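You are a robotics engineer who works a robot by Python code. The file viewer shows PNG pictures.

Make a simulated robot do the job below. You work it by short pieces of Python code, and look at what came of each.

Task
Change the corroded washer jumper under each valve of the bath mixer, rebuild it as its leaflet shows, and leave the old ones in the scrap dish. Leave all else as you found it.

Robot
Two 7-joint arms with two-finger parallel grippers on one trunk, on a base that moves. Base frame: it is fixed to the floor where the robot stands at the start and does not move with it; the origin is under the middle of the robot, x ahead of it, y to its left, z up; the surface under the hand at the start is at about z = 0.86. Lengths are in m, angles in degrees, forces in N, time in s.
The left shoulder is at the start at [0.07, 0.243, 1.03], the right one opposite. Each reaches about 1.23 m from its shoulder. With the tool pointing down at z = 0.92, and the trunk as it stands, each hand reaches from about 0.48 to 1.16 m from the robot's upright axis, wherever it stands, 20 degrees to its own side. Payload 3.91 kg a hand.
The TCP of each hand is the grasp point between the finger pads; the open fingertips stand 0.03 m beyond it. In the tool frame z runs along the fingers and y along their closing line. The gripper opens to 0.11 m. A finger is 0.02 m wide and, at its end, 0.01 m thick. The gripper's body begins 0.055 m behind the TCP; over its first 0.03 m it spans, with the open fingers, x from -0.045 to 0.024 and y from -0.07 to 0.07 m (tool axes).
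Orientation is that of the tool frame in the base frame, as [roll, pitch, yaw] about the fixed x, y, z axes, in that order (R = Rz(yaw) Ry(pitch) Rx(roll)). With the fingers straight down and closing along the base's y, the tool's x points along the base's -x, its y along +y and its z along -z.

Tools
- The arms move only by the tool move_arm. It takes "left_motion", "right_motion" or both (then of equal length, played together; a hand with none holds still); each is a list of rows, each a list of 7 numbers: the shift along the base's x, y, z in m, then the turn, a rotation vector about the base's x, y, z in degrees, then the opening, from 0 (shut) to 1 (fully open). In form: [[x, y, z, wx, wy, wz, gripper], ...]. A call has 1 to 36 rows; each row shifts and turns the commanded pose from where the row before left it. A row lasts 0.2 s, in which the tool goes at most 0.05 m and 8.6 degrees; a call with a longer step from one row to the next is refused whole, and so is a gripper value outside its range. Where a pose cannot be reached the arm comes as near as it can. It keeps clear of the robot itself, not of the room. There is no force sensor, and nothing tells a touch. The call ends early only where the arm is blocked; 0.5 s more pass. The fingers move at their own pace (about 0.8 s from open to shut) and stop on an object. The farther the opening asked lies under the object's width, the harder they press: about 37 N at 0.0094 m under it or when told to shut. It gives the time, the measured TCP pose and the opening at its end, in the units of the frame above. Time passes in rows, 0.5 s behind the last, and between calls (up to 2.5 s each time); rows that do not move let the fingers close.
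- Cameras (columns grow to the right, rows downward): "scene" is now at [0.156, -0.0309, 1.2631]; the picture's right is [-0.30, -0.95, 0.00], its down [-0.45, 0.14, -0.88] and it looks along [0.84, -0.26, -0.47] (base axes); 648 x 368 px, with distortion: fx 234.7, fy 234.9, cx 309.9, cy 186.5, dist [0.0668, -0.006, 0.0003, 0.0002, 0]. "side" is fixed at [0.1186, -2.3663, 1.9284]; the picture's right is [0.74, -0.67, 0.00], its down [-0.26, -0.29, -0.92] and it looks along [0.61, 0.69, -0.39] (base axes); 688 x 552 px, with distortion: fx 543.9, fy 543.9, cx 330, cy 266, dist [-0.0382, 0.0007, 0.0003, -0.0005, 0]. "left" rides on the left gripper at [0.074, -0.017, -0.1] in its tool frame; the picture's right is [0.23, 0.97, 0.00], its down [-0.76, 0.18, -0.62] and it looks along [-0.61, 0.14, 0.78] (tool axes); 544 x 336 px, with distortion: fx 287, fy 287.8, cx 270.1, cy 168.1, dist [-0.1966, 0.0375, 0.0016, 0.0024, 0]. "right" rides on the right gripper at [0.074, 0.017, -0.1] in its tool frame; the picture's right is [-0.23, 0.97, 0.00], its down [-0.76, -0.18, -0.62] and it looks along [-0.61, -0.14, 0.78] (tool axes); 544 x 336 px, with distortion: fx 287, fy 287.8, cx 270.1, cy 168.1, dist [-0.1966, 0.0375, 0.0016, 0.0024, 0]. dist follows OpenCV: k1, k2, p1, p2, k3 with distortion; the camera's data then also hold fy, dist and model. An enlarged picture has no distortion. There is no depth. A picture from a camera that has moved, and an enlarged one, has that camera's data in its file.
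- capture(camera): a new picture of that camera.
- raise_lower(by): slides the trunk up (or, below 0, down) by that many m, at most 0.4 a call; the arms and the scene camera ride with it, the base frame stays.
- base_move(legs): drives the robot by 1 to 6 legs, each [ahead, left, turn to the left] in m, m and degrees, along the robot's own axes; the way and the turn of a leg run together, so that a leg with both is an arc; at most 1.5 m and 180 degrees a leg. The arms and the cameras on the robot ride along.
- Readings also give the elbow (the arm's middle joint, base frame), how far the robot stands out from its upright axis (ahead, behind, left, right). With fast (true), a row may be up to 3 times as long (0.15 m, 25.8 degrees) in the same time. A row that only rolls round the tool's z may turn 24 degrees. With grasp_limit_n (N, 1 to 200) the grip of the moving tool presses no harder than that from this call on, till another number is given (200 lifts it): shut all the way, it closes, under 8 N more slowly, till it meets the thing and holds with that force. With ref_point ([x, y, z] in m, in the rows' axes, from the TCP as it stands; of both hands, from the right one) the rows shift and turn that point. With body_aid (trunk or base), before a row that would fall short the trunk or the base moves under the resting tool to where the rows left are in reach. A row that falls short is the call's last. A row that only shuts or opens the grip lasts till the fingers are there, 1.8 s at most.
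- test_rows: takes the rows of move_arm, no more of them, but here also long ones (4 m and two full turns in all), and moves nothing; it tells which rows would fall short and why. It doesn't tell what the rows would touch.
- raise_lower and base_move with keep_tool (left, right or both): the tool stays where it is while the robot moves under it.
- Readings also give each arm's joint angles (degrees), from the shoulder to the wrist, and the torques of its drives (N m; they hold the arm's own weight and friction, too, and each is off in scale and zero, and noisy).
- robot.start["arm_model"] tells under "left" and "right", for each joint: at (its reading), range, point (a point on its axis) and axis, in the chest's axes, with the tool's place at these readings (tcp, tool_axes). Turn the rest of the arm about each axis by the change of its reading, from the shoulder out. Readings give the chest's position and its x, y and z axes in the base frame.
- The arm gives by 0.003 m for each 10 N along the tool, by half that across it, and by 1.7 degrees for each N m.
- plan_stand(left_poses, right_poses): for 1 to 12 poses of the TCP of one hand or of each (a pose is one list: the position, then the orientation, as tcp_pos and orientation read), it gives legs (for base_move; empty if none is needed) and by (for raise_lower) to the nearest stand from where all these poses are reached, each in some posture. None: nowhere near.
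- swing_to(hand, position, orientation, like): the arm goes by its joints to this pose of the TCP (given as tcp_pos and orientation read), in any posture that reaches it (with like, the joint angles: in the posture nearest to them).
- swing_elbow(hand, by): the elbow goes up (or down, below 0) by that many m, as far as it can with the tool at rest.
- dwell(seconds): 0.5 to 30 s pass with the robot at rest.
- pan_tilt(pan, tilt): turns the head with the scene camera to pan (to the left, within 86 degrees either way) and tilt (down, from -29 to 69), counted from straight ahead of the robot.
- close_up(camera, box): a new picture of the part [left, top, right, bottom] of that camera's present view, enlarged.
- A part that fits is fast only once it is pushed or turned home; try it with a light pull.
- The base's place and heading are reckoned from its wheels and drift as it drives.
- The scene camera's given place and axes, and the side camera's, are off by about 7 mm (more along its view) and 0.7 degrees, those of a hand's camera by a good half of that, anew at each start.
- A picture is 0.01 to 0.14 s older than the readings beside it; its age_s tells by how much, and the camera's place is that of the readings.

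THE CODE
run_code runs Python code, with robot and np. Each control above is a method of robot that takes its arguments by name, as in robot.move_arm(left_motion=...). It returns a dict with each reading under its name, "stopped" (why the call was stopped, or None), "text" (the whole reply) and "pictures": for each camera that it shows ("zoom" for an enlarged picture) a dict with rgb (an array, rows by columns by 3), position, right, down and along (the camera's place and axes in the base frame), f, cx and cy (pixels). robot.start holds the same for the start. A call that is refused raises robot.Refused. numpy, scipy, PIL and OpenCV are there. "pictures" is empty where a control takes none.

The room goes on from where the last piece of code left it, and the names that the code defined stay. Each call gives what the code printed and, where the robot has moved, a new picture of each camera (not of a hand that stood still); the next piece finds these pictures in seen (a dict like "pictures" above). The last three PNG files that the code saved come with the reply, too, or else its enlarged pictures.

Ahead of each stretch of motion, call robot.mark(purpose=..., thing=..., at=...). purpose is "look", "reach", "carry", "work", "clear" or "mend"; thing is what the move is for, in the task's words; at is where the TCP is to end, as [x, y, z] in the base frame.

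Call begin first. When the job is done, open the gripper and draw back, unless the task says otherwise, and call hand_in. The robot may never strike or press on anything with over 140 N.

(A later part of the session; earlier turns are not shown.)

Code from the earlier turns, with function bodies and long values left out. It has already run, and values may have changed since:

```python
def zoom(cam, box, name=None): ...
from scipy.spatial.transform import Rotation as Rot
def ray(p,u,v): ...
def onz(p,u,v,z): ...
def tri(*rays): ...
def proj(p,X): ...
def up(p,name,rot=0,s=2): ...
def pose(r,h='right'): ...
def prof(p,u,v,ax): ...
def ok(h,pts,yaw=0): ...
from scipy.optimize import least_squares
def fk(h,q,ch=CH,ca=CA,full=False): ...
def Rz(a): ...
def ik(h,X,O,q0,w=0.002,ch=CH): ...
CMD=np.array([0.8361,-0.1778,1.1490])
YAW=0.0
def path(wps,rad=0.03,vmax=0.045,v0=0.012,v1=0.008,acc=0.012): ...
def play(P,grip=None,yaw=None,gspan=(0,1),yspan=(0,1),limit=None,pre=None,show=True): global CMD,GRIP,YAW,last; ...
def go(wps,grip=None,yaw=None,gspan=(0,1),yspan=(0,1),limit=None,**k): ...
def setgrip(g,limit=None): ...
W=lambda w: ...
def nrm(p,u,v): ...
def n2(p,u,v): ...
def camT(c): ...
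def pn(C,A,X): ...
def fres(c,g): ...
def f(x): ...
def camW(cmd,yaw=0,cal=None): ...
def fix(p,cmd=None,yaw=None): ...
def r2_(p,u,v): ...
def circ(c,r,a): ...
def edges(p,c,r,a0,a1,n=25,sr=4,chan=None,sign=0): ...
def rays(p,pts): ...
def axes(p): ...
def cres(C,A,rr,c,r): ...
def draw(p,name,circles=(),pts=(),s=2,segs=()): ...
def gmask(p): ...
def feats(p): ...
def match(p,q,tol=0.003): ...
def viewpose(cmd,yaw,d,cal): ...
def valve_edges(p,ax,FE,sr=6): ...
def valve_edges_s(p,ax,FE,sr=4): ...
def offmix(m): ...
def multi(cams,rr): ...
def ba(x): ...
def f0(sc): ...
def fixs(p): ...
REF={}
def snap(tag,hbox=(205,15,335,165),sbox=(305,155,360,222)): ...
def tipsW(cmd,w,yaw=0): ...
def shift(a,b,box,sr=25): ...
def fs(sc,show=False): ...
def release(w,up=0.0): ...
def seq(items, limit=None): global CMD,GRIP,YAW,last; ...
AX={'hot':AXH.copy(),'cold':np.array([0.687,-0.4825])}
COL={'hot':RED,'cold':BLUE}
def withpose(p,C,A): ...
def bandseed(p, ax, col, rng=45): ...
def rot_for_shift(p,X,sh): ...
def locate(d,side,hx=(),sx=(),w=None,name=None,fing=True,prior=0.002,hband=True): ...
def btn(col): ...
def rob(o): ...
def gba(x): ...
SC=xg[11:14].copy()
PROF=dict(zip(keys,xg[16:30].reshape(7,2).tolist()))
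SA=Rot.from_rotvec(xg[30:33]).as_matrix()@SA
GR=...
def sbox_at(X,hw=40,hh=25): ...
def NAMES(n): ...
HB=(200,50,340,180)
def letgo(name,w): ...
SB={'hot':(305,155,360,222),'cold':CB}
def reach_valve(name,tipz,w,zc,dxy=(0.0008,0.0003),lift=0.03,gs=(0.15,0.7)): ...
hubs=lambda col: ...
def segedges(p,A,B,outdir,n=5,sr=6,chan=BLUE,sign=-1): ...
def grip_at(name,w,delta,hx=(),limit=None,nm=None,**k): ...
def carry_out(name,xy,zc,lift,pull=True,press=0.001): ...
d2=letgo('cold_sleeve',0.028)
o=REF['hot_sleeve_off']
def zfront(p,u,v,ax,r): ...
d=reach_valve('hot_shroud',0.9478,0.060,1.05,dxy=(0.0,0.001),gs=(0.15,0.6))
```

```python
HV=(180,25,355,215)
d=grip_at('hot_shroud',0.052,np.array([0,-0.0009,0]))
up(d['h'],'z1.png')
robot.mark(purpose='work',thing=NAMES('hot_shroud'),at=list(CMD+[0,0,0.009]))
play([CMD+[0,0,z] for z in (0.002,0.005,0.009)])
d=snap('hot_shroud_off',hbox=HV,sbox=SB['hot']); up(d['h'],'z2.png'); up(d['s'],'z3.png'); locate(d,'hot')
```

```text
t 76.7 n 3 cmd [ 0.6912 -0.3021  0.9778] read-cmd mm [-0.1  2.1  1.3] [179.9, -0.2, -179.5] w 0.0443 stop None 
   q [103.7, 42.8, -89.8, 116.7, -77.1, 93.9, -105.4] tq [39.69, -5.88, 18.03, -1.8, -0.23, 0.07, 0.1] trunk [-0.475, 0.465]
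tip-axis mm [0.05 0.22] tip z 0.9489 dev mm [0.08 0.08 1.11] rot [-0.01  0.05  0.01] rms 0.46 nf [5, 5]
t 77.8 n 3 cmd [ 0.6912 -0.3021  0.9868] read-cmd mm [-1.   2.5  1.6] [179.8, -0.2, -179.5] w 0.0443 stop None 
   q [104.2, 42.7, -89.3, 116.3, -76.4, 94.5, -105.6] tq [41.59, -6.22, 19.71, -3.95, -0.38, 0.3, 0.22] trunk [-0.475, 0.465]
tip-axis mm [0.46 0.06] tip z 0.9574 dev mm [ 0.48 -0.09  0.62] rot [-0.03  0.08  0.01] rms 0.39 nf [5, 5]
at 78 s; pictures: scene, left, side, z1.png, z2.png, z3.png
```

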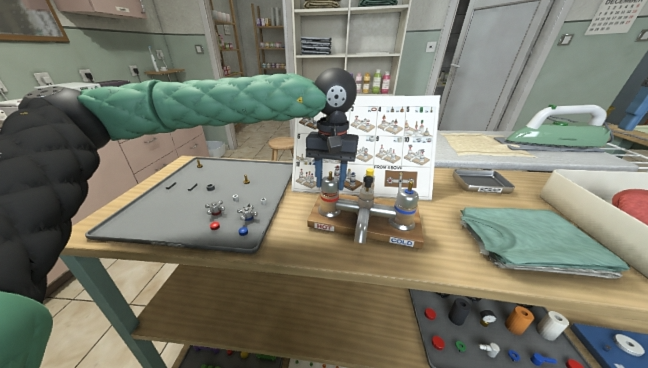

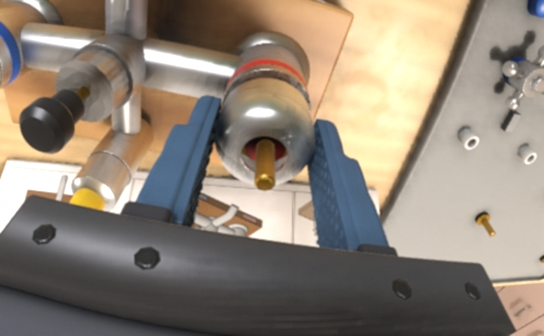

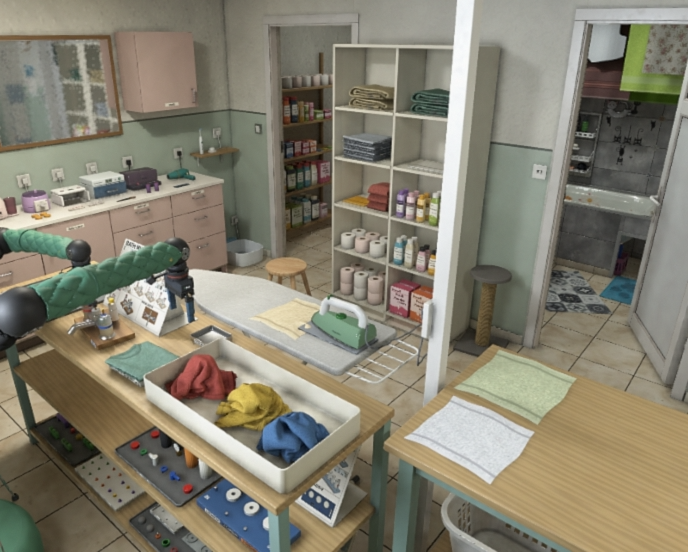

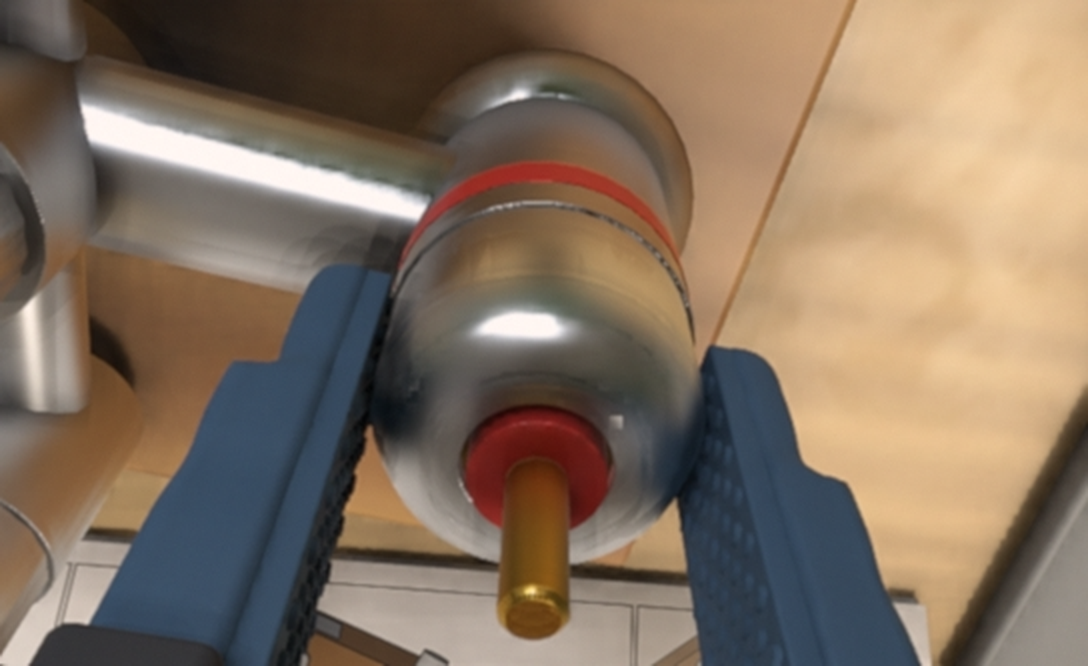

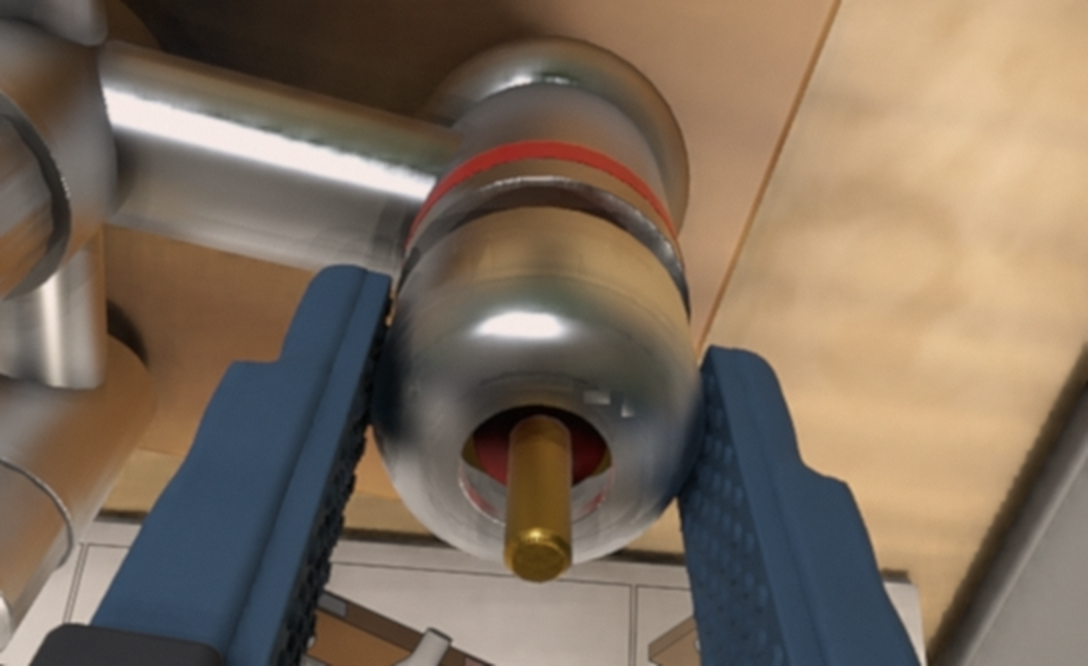

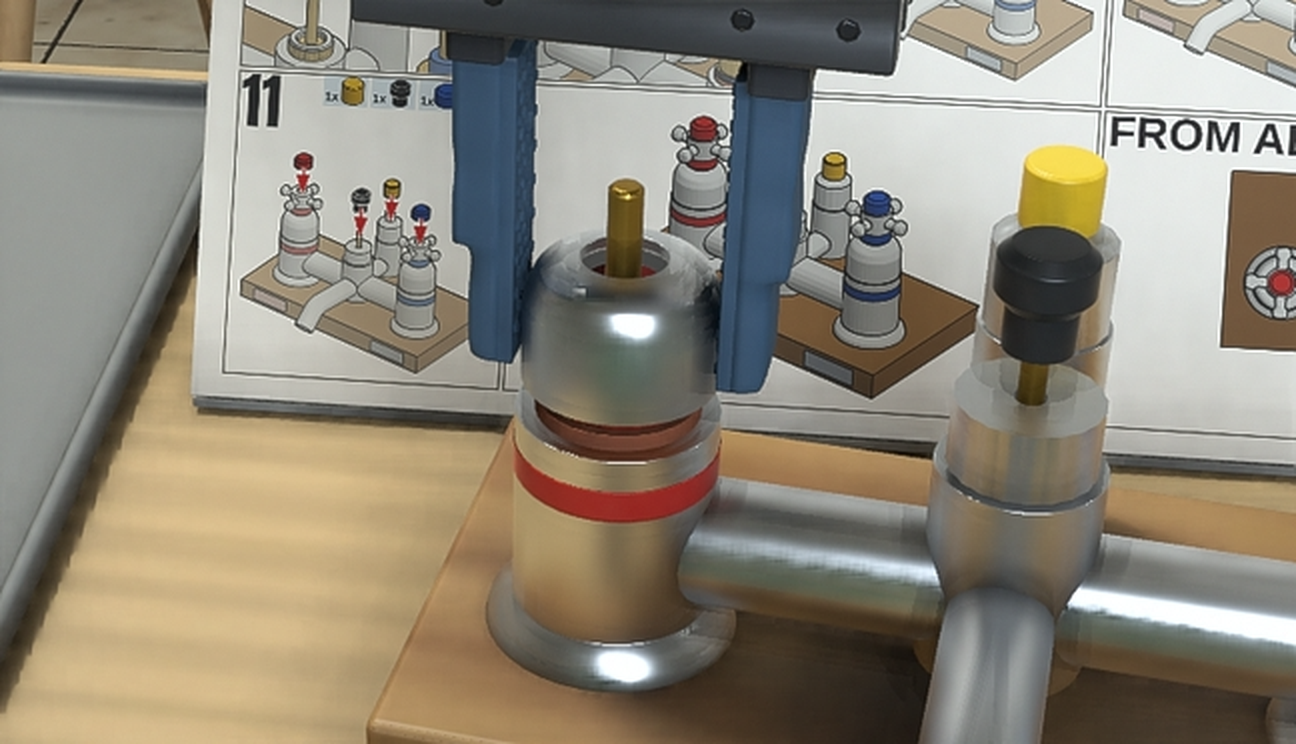

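```python
GR['hot_shroud']=dict(off=REF['hot_shroud_seated']['tip']-np.r_[AX['hot'],0.9440])
carry_out('hot_shroud',(0.675,0.075),1.08,0.058,pull=False,press=0.002)
d=snap('hot_shroud_down',hbox=HV,sbox=sbox_at(CMD-[0,0,.02]))
HB=HV
d2=letgo('hot_shroud',0.060); up(d2['h'],'z1.png',s=1); up(d2['s'],'z2.png',s=1)
Sh=fixs(zoom('scene',[310,170,355,215])); up(Sh,'z3.png')
```

```text
t 81.6 n 18 cmd [0.675  0.075  0.8964] read-cmd mm [0.5 4.1 2.3] [179.9, -0.2, -179.5] w 0.0443 stop None 
   q [99.4, 77.6, -93.1, 114.7, -85.8, 94.6, -142.5] tq [23.9, -9.91, 17.19, -1.08, 0.11, -0.6, 0.18] trunk [-0.475, 0.465]
t 83.1 n 1 cmd [0.675  0.075  0.8964] read-cmd mm [ 1.1  3.  -0.5] [-180.0, -0.3, -179.7] w 0.06 stop None 
   q [99.2, 77.5, -93.1, 114.9, -85.9, 94.4, -142.3] tq [26.46, -7.22, 20.38, -1.23, -0.45, -0.07, -0.09] trunk [-0.475, 0.465]
at 83 s; pictures: scene, left, side, z1.png, z2.png, z3.png
```

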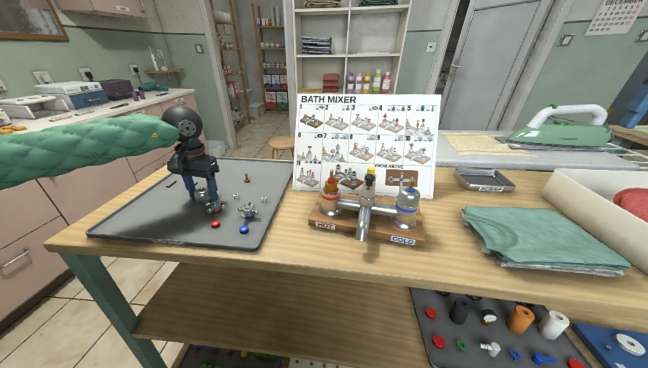

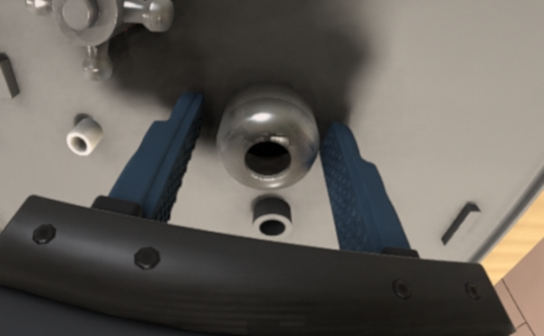

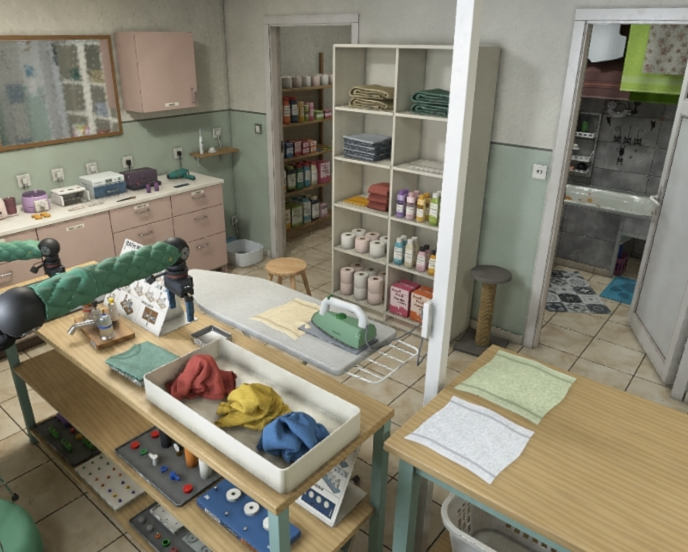

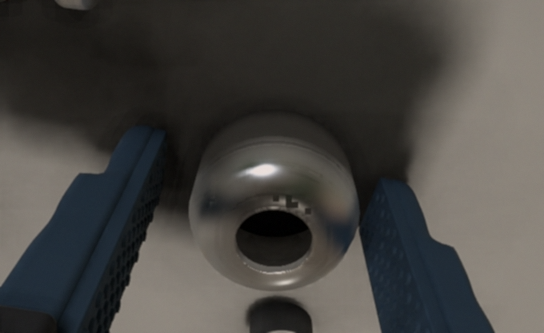

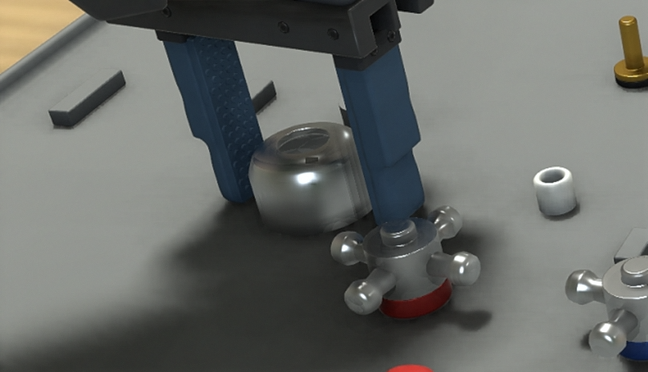

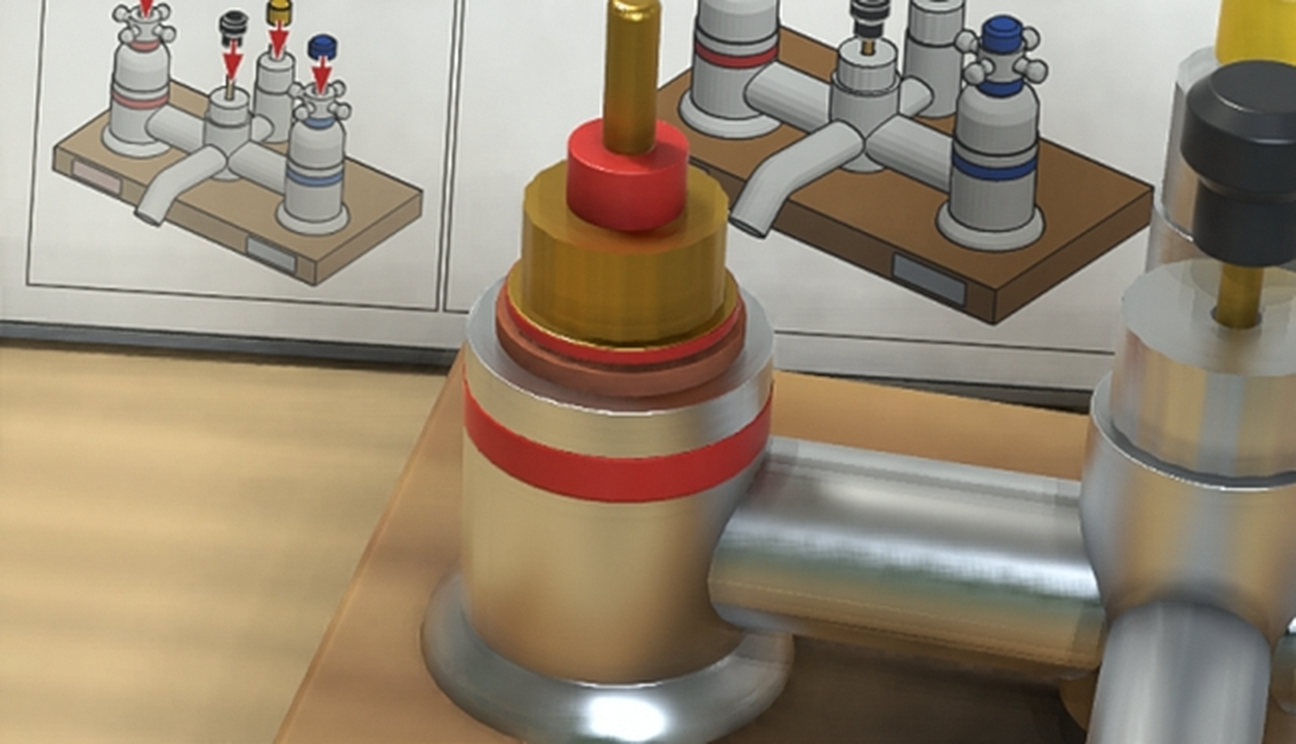

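```python
def align_scene(p,side):
    p=fixs(p); ax=AX[side]; col=COL[side]; rv=rot_for_shift(p,np.array([*ax,.934]),bandseed(p,ax,col)); oa=np.degrees(np.arctan2(*(SC[:2]-ax)[::-1]))
    for sr in (5,3):
        q=withpose(p,SC,Rot.from_rotvec(rv).as_matrix()@SA)
        E={k:rays(p,edges(q,(*ax,PROF[k][1]),PROF[k][0],oa-65,oa+65,18,sr,col,sg)) for k,sg in(('band1',1),('band0',-1))}
        rv=least_squares(lambda v:np.r_[v/np.radians(1),np.concatenate([cres(SC,Rot.from_rotvec(v).as_matrix()@SA,e,(*ax,PROF[k][1]),PROF[k][0])/0.0004 for k,e in E.items()])],rv,loss='soft_l1',x_scale=.001).x
    return withpose(p,SC,Rot.from_rotvec(rv).as_matrix()@SA)
q=align_scene(Sh,'hot'); a=AX['hot']
for n,uv in [('body L',(524,200)),('body R',(728,210)),('flange L',(507,290)),('flange R',(738,300)),('ring L',(497,320)),('ring R',(746,325)),('gland L',(568,150)),('gland R',(689,155))]: print(n,np.round(prof(q,(uv[0]-.5)/2,(uv[1]-.5)/2,a),4))
for n,v,r in [('body top',257,0.0152),('body bot',342,0.0152),('flange top',349,0.0174),('flange bot',363,0.0174),('ring top',372,0.0186),('ring bot',396,0.0186),('valve top',412,0.0228),('gland top',175,0.0092)]: print(n,round(zfront(q,622,v,a,r),4))
d=reach_valve('cold_shroud',0.9478,0.060,1.06,dxy=(-0.0015,0.0),gs=(0.15,0.6))
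tip=locate(d,'cold',name=('z1.png','z2.png'))
```

```text
body L [0.0152 0.9664]
body R [0.0153 0.9661]
flange L [0.0174 0.9507]
flange R [0.0175 0.9506]
ring L [0.0188 0.9454]
ring R [0.0189 0.9463]
gland L [0.0088 0.9751]
gland R [0.0091 0.975 ]
body top 0.9658
body bot 0.9513
flange top 0.9514
flange bot 0.949
ring top 0.9481
ring bot 0.9439
valve top 0.9438
gland top 0.9762
t 88.3 n 20 cmd [ 0.6887 -0.4823  0.9778] read-cmd mm [0.5 0.7 0.9] [179.9, -0.2, -179.6] w 0.06 stop None 
   q [104.8, 23.8, -90.7, 108.3, -75.8, 90.7, -95.3] tq [45.55, -1.46, 19.76, -4.06, -0.49, 0.15, 0.15] trunk [-0.475, 0.465]
tip-axis mm [ 1.36 -1.07] tip z 0.9491 dev mm [ 2.89 -1.11  1.32] rot [-0.   -0.02  0.  ] rms 0.50 nf [5, 5]
at 88 s; pictures: scene, left, side, z1.png, z2.png
```

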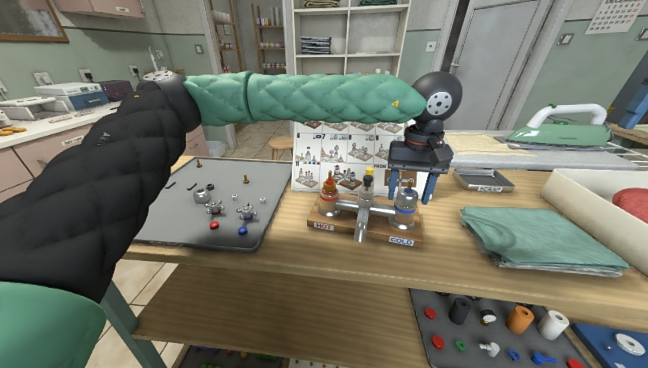

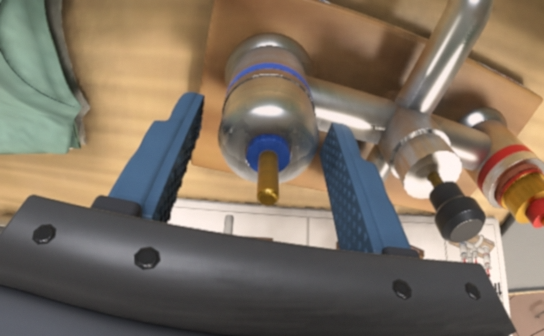

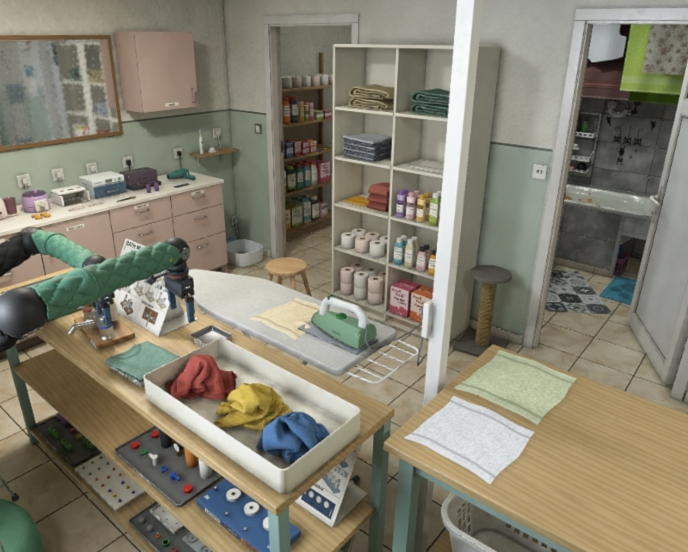

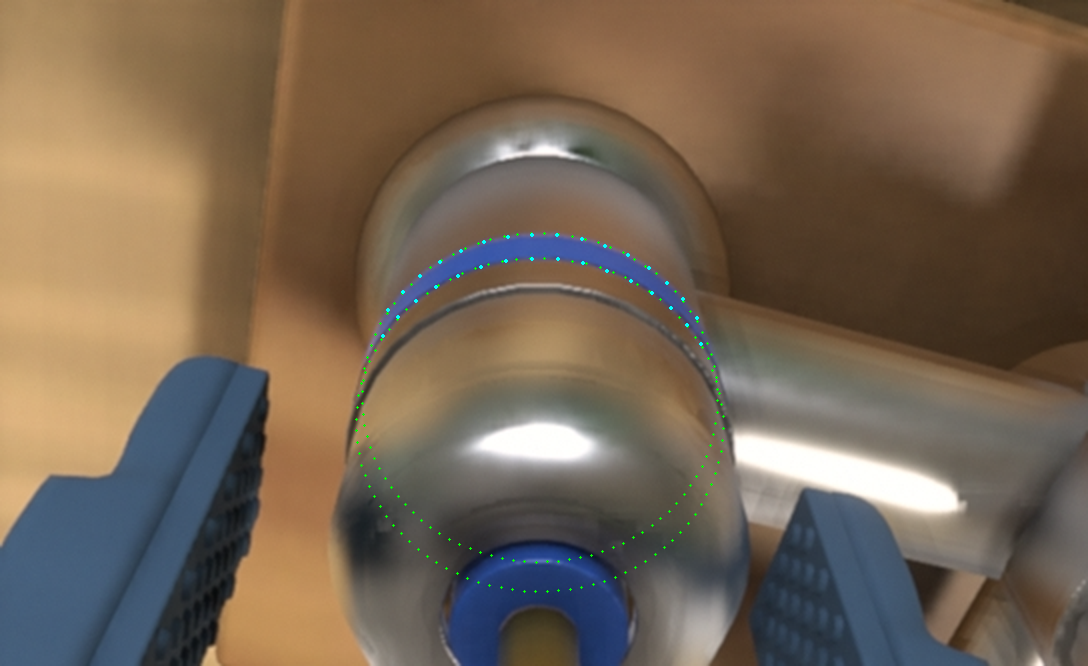

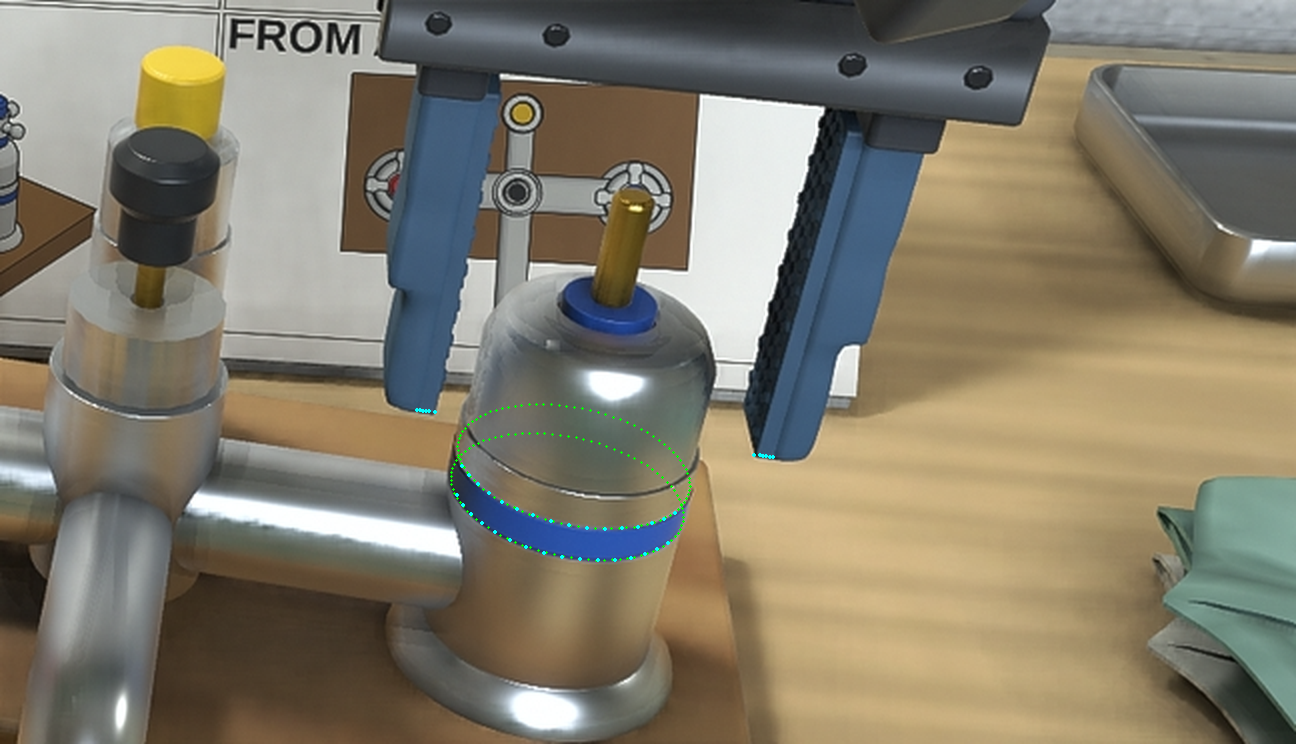

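```python
d=grip_at('cold_shroud',0.052,np.array([-0.0012,0.001,0]))
GR['cold_shroud']=dict(off=d['tip']-np.r_[AX['cold'],0.9440])
assert 0.042<d['w']<0.046
carry_out('cold_shroud',(0.757,-0.058),1.075,0.068,press=0.0017)
d=snap('cold_shroud_down',hbox=HV,sbox=sbox_at(CMD-[0,0,.02]))
d2=letgo('cold_shroud',0.060); up(d2['h'],'z1.png',s=1); up(d2['s'],'z2.png',s=1)
```

```text
t 89.5 n 3 cmd [ 0.6875 -0.4813  0.9778] read-cmd mm [0.1 1.6 0.5] [179.7, 0.0, -179.4] w 0.0441 stop None 
   q [104.9, 23.9, -90.8, 108.6, -76.0, 90.9, -95.1] tq [47.6, -1.51, 19.73, -2.65, -0.12, -0.05, 0.05] trunk [-0.475, 0.465]
tip-axis mm [0.58 0.23] tip z 0.9488 dev mm [ 3.3  -0.81  1.04] rot [ 0.02 -0.09  0.01] rms 0.48 nf [5, 5]
t 94.4 n 22 cmd [ 0.757  -0.058   0.8966] read-cmd mm [-0.5  1.3  1.9] [179.8, 0.0, -179.5] w 0.0441 stop None 
   q [97.8, 61.7, -92.6, 109.7, -85.5, 92.7, -131.8] tq [34.61, -7.54, 17.66, -1.5, -0.17, -0.21, 0.19] trunk [-0.475, 0.465]
t 95.7 n 1 cmd [ 0.757  -0.058   0.8966] read-cmd mm [ 0.8  0.1 -0.2] [179.8, -0.1, -179.5] w 0.0603 stop None 
   q [97.7, 61.5, -92.6, 109.6, -85.6, 92.6, -131.7] tq [38.21, -4.67, 20.48, -1.12, -0.21, 0.12, -0.1] trunk [-0.475, 0.465]
at 96 s; pictures: scene, left, side, z1.png, z2.png
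```

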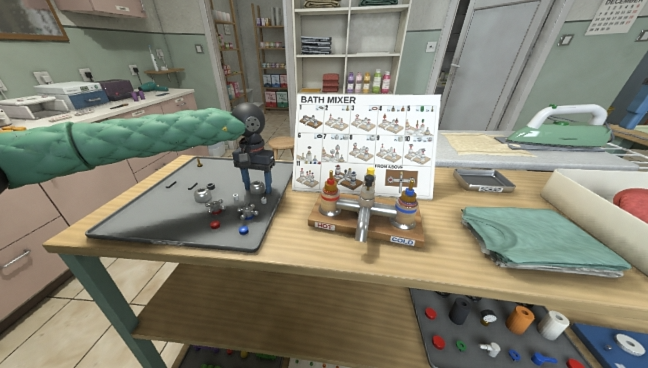

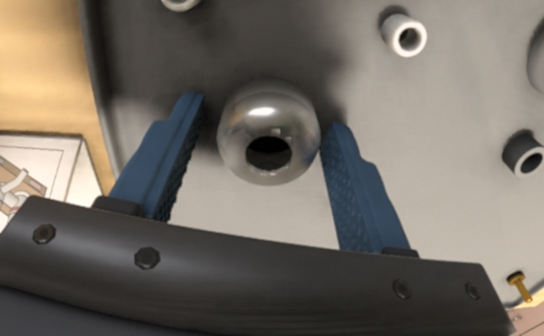

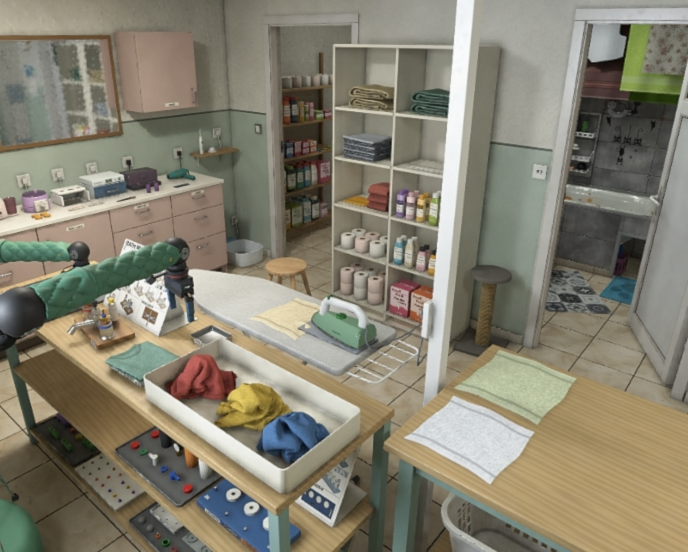

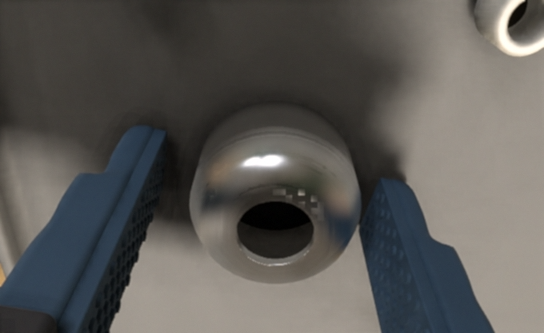

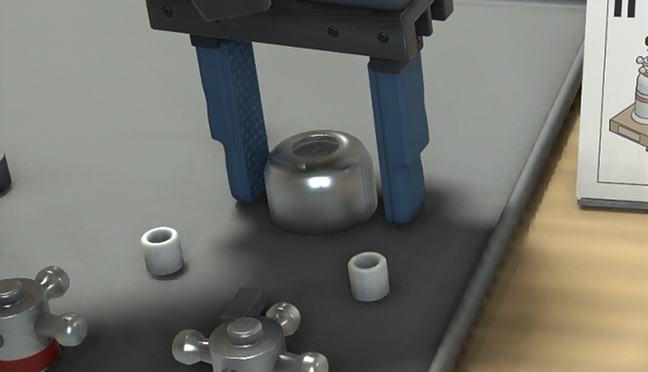

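```python
d=reach_valve('hot_head',0.9530,0.046,1.05,dxy=(-0.0003,0.0003),gs=(0.25,0.7))
d=snap('hot_head_pre',hbox=HV,sbox=SB['hot'])
tip=locate(d,'hot',name=('z1.png','z2.png'))
```

```text
t 99.4 n 13 cmd [ 0.6909 -0.3019  0.983 ] read-cmd mm [-2.6  2.6  2. ] [179.5, 0.0, -179.5] w 0.0456 stop None 
   q [104.4, 42.7, -89.9, 116.7, -76.8, 94.2, -105.3] tq [42.47, -3.53, 19.69, -3.4, -0.35, 0.05, 0.0] trunk [-0.475, 0.465]
tip-axis mm [-0.9   0.14] tip z 0.9534 dev mm [-0.57 -0.2   0.41] rot [0.02 0.03 0.01] rms 0.39 nf [5, 5]
at 99 s; pictures: scene, left, side, z1.png, z2.png
```

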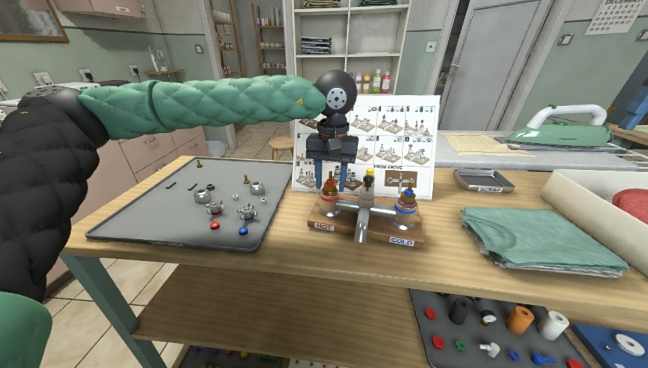

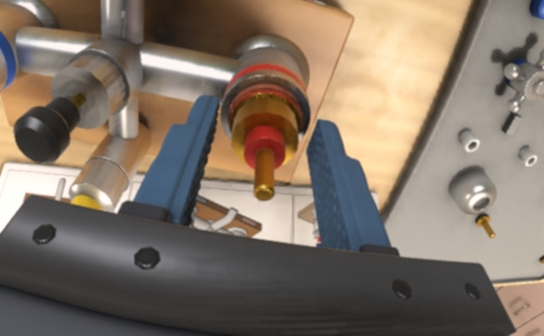

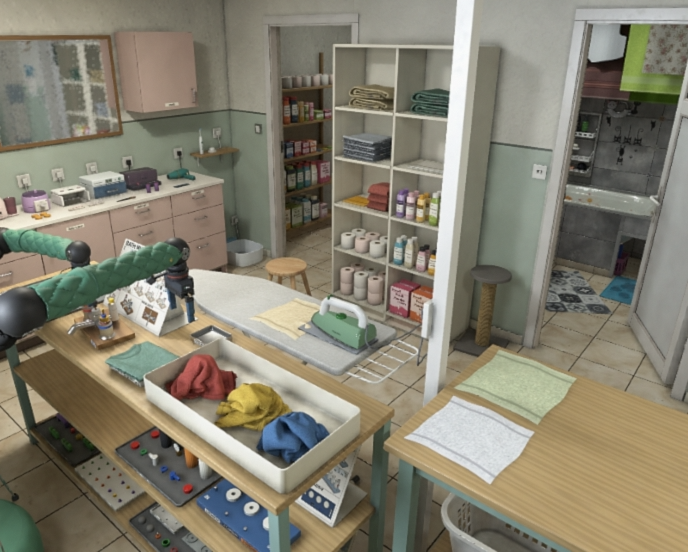

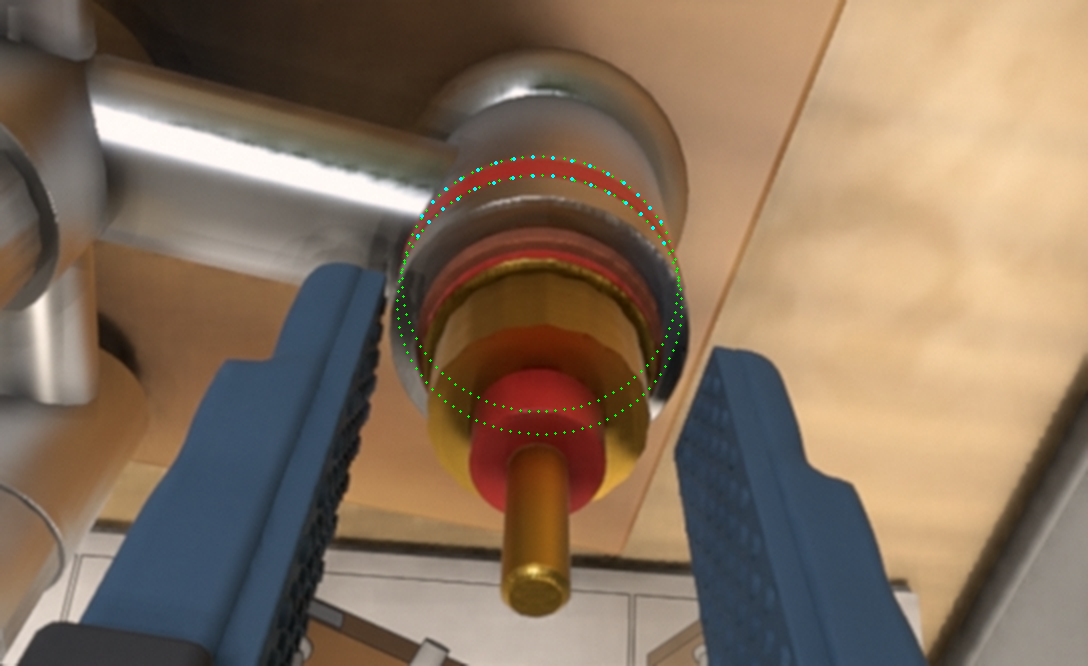

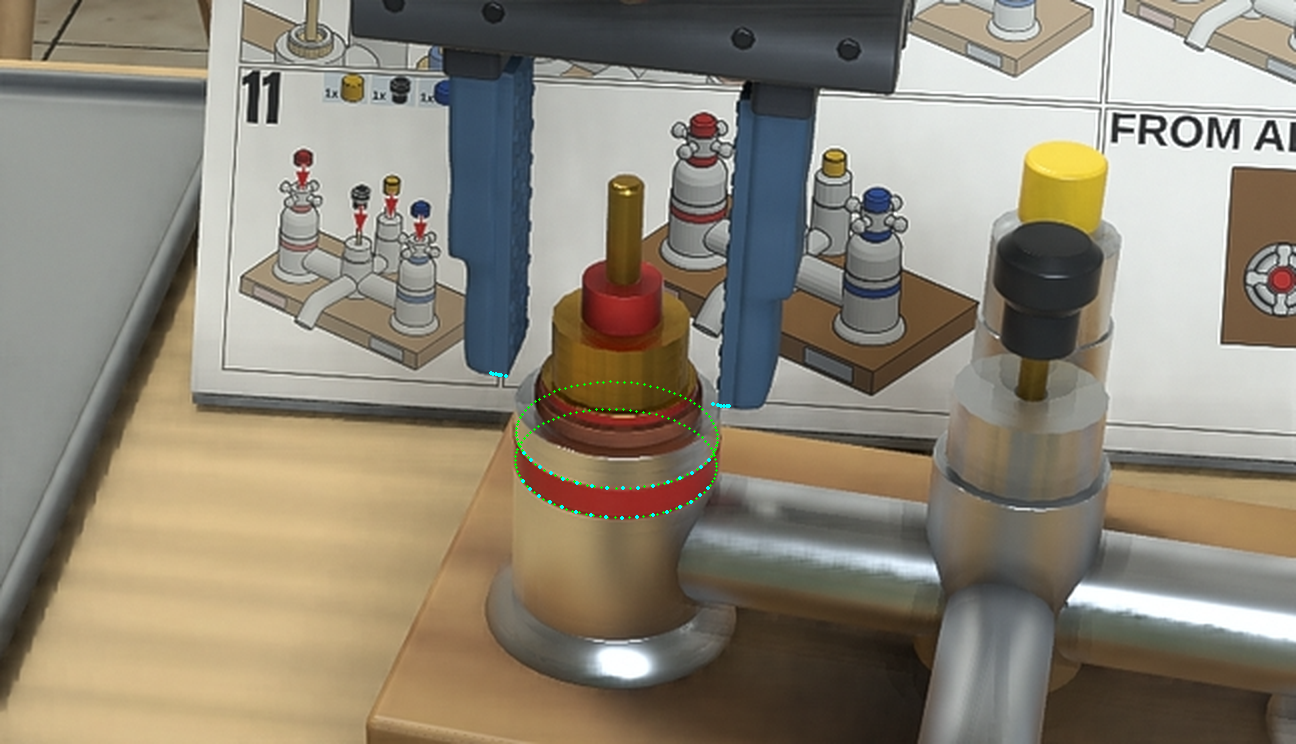

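```python
d=grip_at('hot_head',0.038,np.array([0.0009,-0.0001,0]))
up(d['s'],'z1.png')
robot.mark(purpose='work',thing=NAMES('hot_head'),at=list(CMD+[0,0,0.004]))
play([CMD+[0,0,z] for z in (0.002,0.004)])
d1=snap('hot_head_pull',hbox=HV,sbox=SB['hot']); up(d1['h'],'z2.png'); up(d1['s'],'z3.png'); locate(d1,'hot')
```

```text
t 100.6 n 3 cmd [ 0.6918 -0.302   0.983 ] read-cmd mm [-1.   1.   0.8] [179.8, 0.1, -179.6] w 0.0303 stop None 
   q [104.2, 42.8, -89.8, 116.6, -76.8, 93.9, -105.6] tq [39.01, -4.92, 16.8, -3.45, -0.3, 0.37, 0.21] trunk [-0.475, 0.465]
tip-axis mm [0.73 0.29] tip z 0.9531 dev mm [0.16 0.05 0.09] rot [-0.04  0.01  0.02] rms 0.38 nf [5, 5]
t 101.2 n 2 cmd [ 0.6918 -0.302   0.987 ] read-cmd mm [-0.9  1.  -3.2] [179.8, 0.0, -179.6] w 0.0303 stop None 
   q [104.2, 42.8, -89.7, 116.5, -76.8, 93.9, -105.6] tq [47.5, -4.7, 22.36, -6.05, -0.61, 0.09, -0.05] trunk [-0.475, 0.465]
tip-axis mm [0.69 0.29] tip z 0.9531 dev mm [ 0.12  0.05 -3.87] rot [-0.04 -0.01  0.02] rms 0.47 nf [5, 5]
at 101 s; pictures: scene, left, side, z1.png, z2.png, z3.png
```

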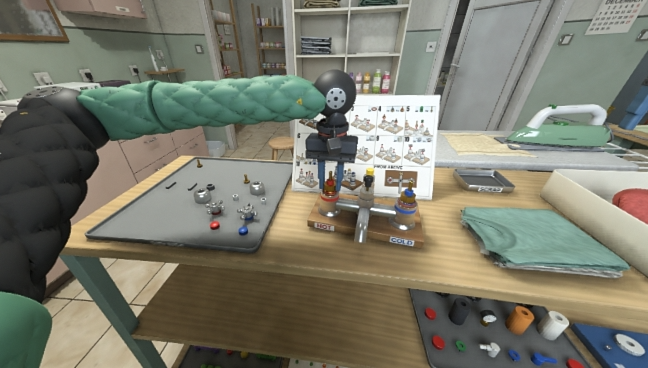

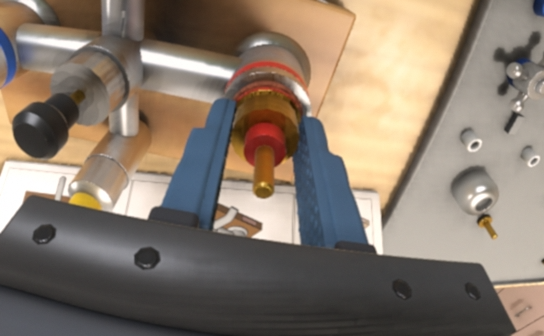

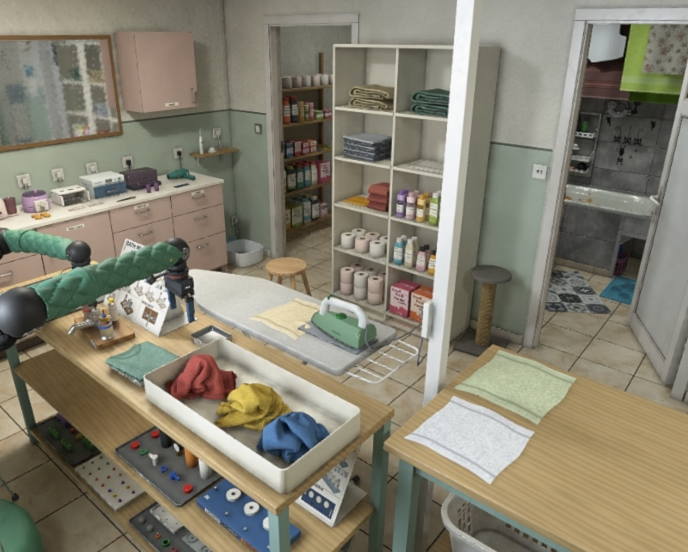

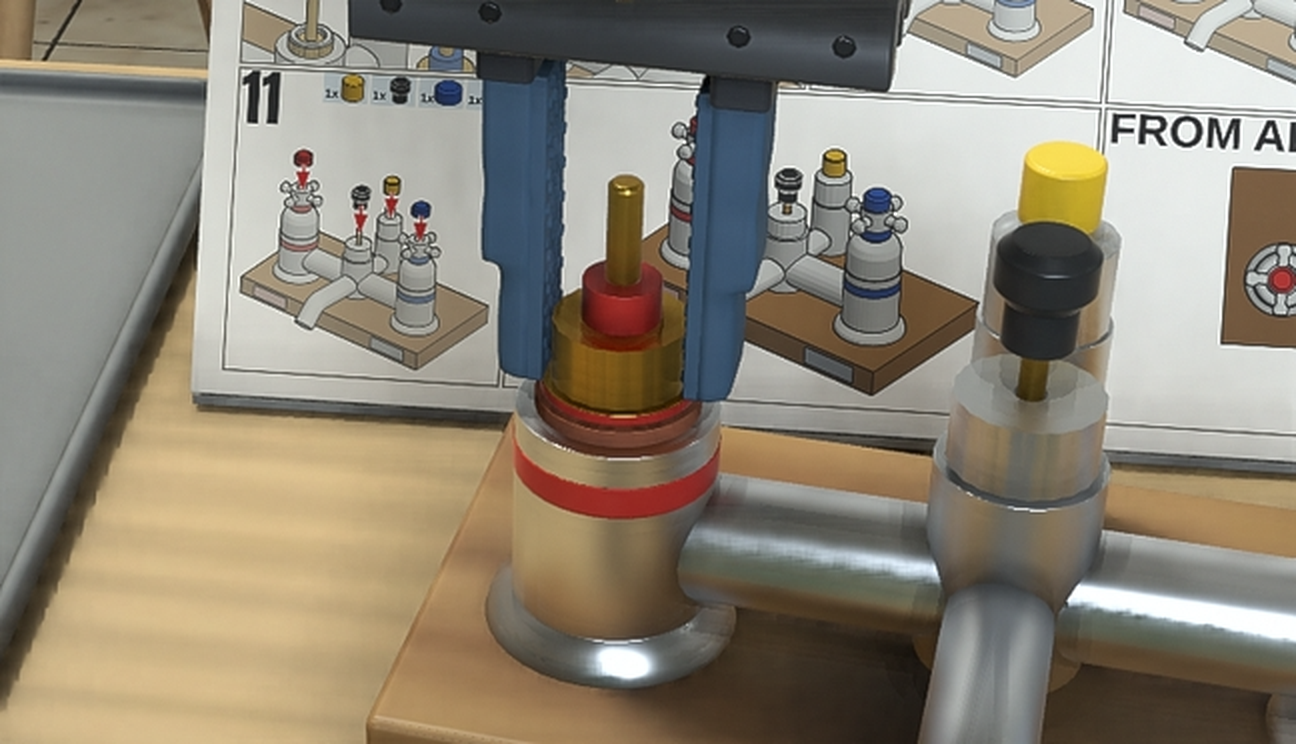

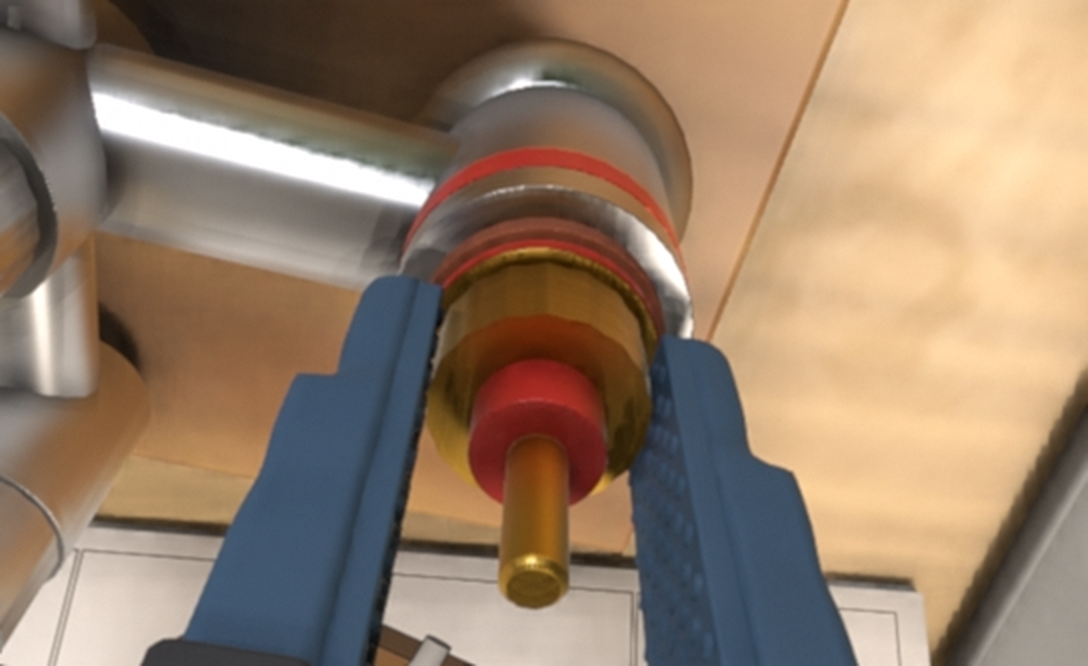

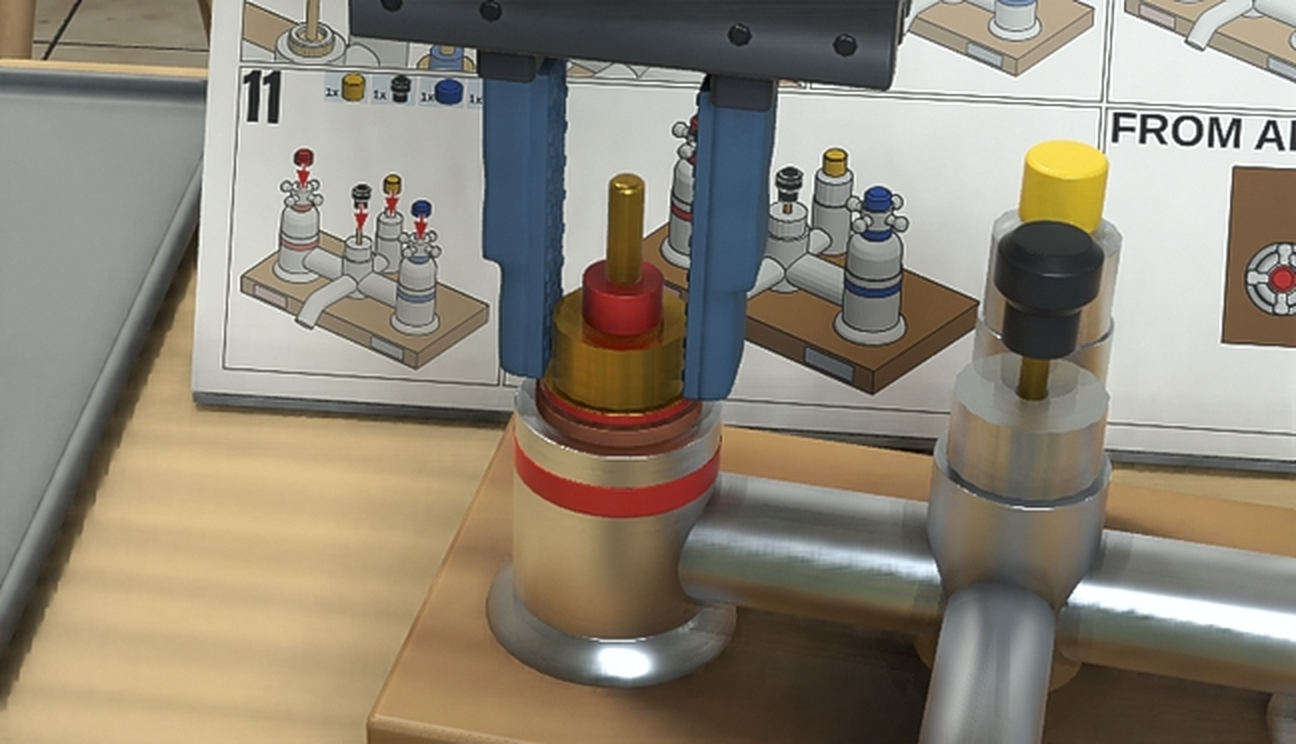

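```python
print('leaflet',shift(d['s'],d1['s'],(110,60,230,190)),'valve',shift(d['s'],d1['s'],(245,240,365,345)),'centre',shift(d['s'],d1['s'],(465,110,560,260)))
C_H=REF['hot_head_seated']['cmd'].copy(); OFF=(REF['hot_head_seated']['tip'][:2]-AX['hot'])*0.7
def turnto(y,z,step=20,base=None,off=None,g=None):
    base=C_H if base is None else base; off=OFF if off is None else off
    n=max(1,int(np.ceil(abs(y-YAW)/step))); y0=YAW; z0=CMD[2]; its=[]
    for i in range(1,n+1):
        a=y0+(y-y0)*i/n; xy=base[:2]+(Rz(a)[:2,:2]-np.eye(2))@off
        its.append({'P':[np.r_[xy,z0+(z-z0)*i/n]],'yaw':a})
    return seq(its)
robot.mark(purpose='work',thing=NAMES('hot_head'),at=list(C_H+[0,0,0.001]))
turnto(20,C_H[2]+0.001,step=7)
d2=snap('hot_head_t20',hbox=HV,sbox=SB['hot']); up(d2['h'],'z1.png'); up(d2['s'],'z2.png'); locate(d2,'hot')
print('leaflet',shift(d['s'],d2['s'],(110,60,200,190)),'valve',shift(d['s'],d2['s'],(245,240,365,345)),'centre',shift(d['s'],d2['s'],(465,110,560,260)))
```

```text
leaflet (array([ 0.1721, -0.468 ]), np.float32(0.919082)) valve (array([ 0.377 , -0.4649]), np.float32(0.98438895)) centre (array([ 0.3736, -0.466 ]), np.float32(0.9805326))
t 102.2 n 3 cmd [ 0.6917 -0.3018  0.984 ] read-cmd mm [-0.6  2.3  0.4] [179.9, -0.3, -160.1] w 0.0299 stop None 
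   q [105.4, 42.7, -91.3, 116.3, -76.0, 93.1, -86.5] tq [42.56, -6.97, 20.07, -4.65, -0.08, -0.49, 0.11] trunk [-0.475, 0.465]
tip-axis mm [1.17 0.73] tip z 0.9540 dev mm [ 0.71  0.34 -0.05] rot [-0.01  0.05 -0.  ] rms 0.44 nf [5, 5]
leaflet (array([0.7767, 2.0179]), np.float32(0.95858467)) valve (array([0.63  , 2.3116]), np.float32(0.98733956)) centre (array([0.6053, 2.4635]), np.float32(0.9775937))
at 102 s; pictures: scene, left, side, z1.png, z2.png
```

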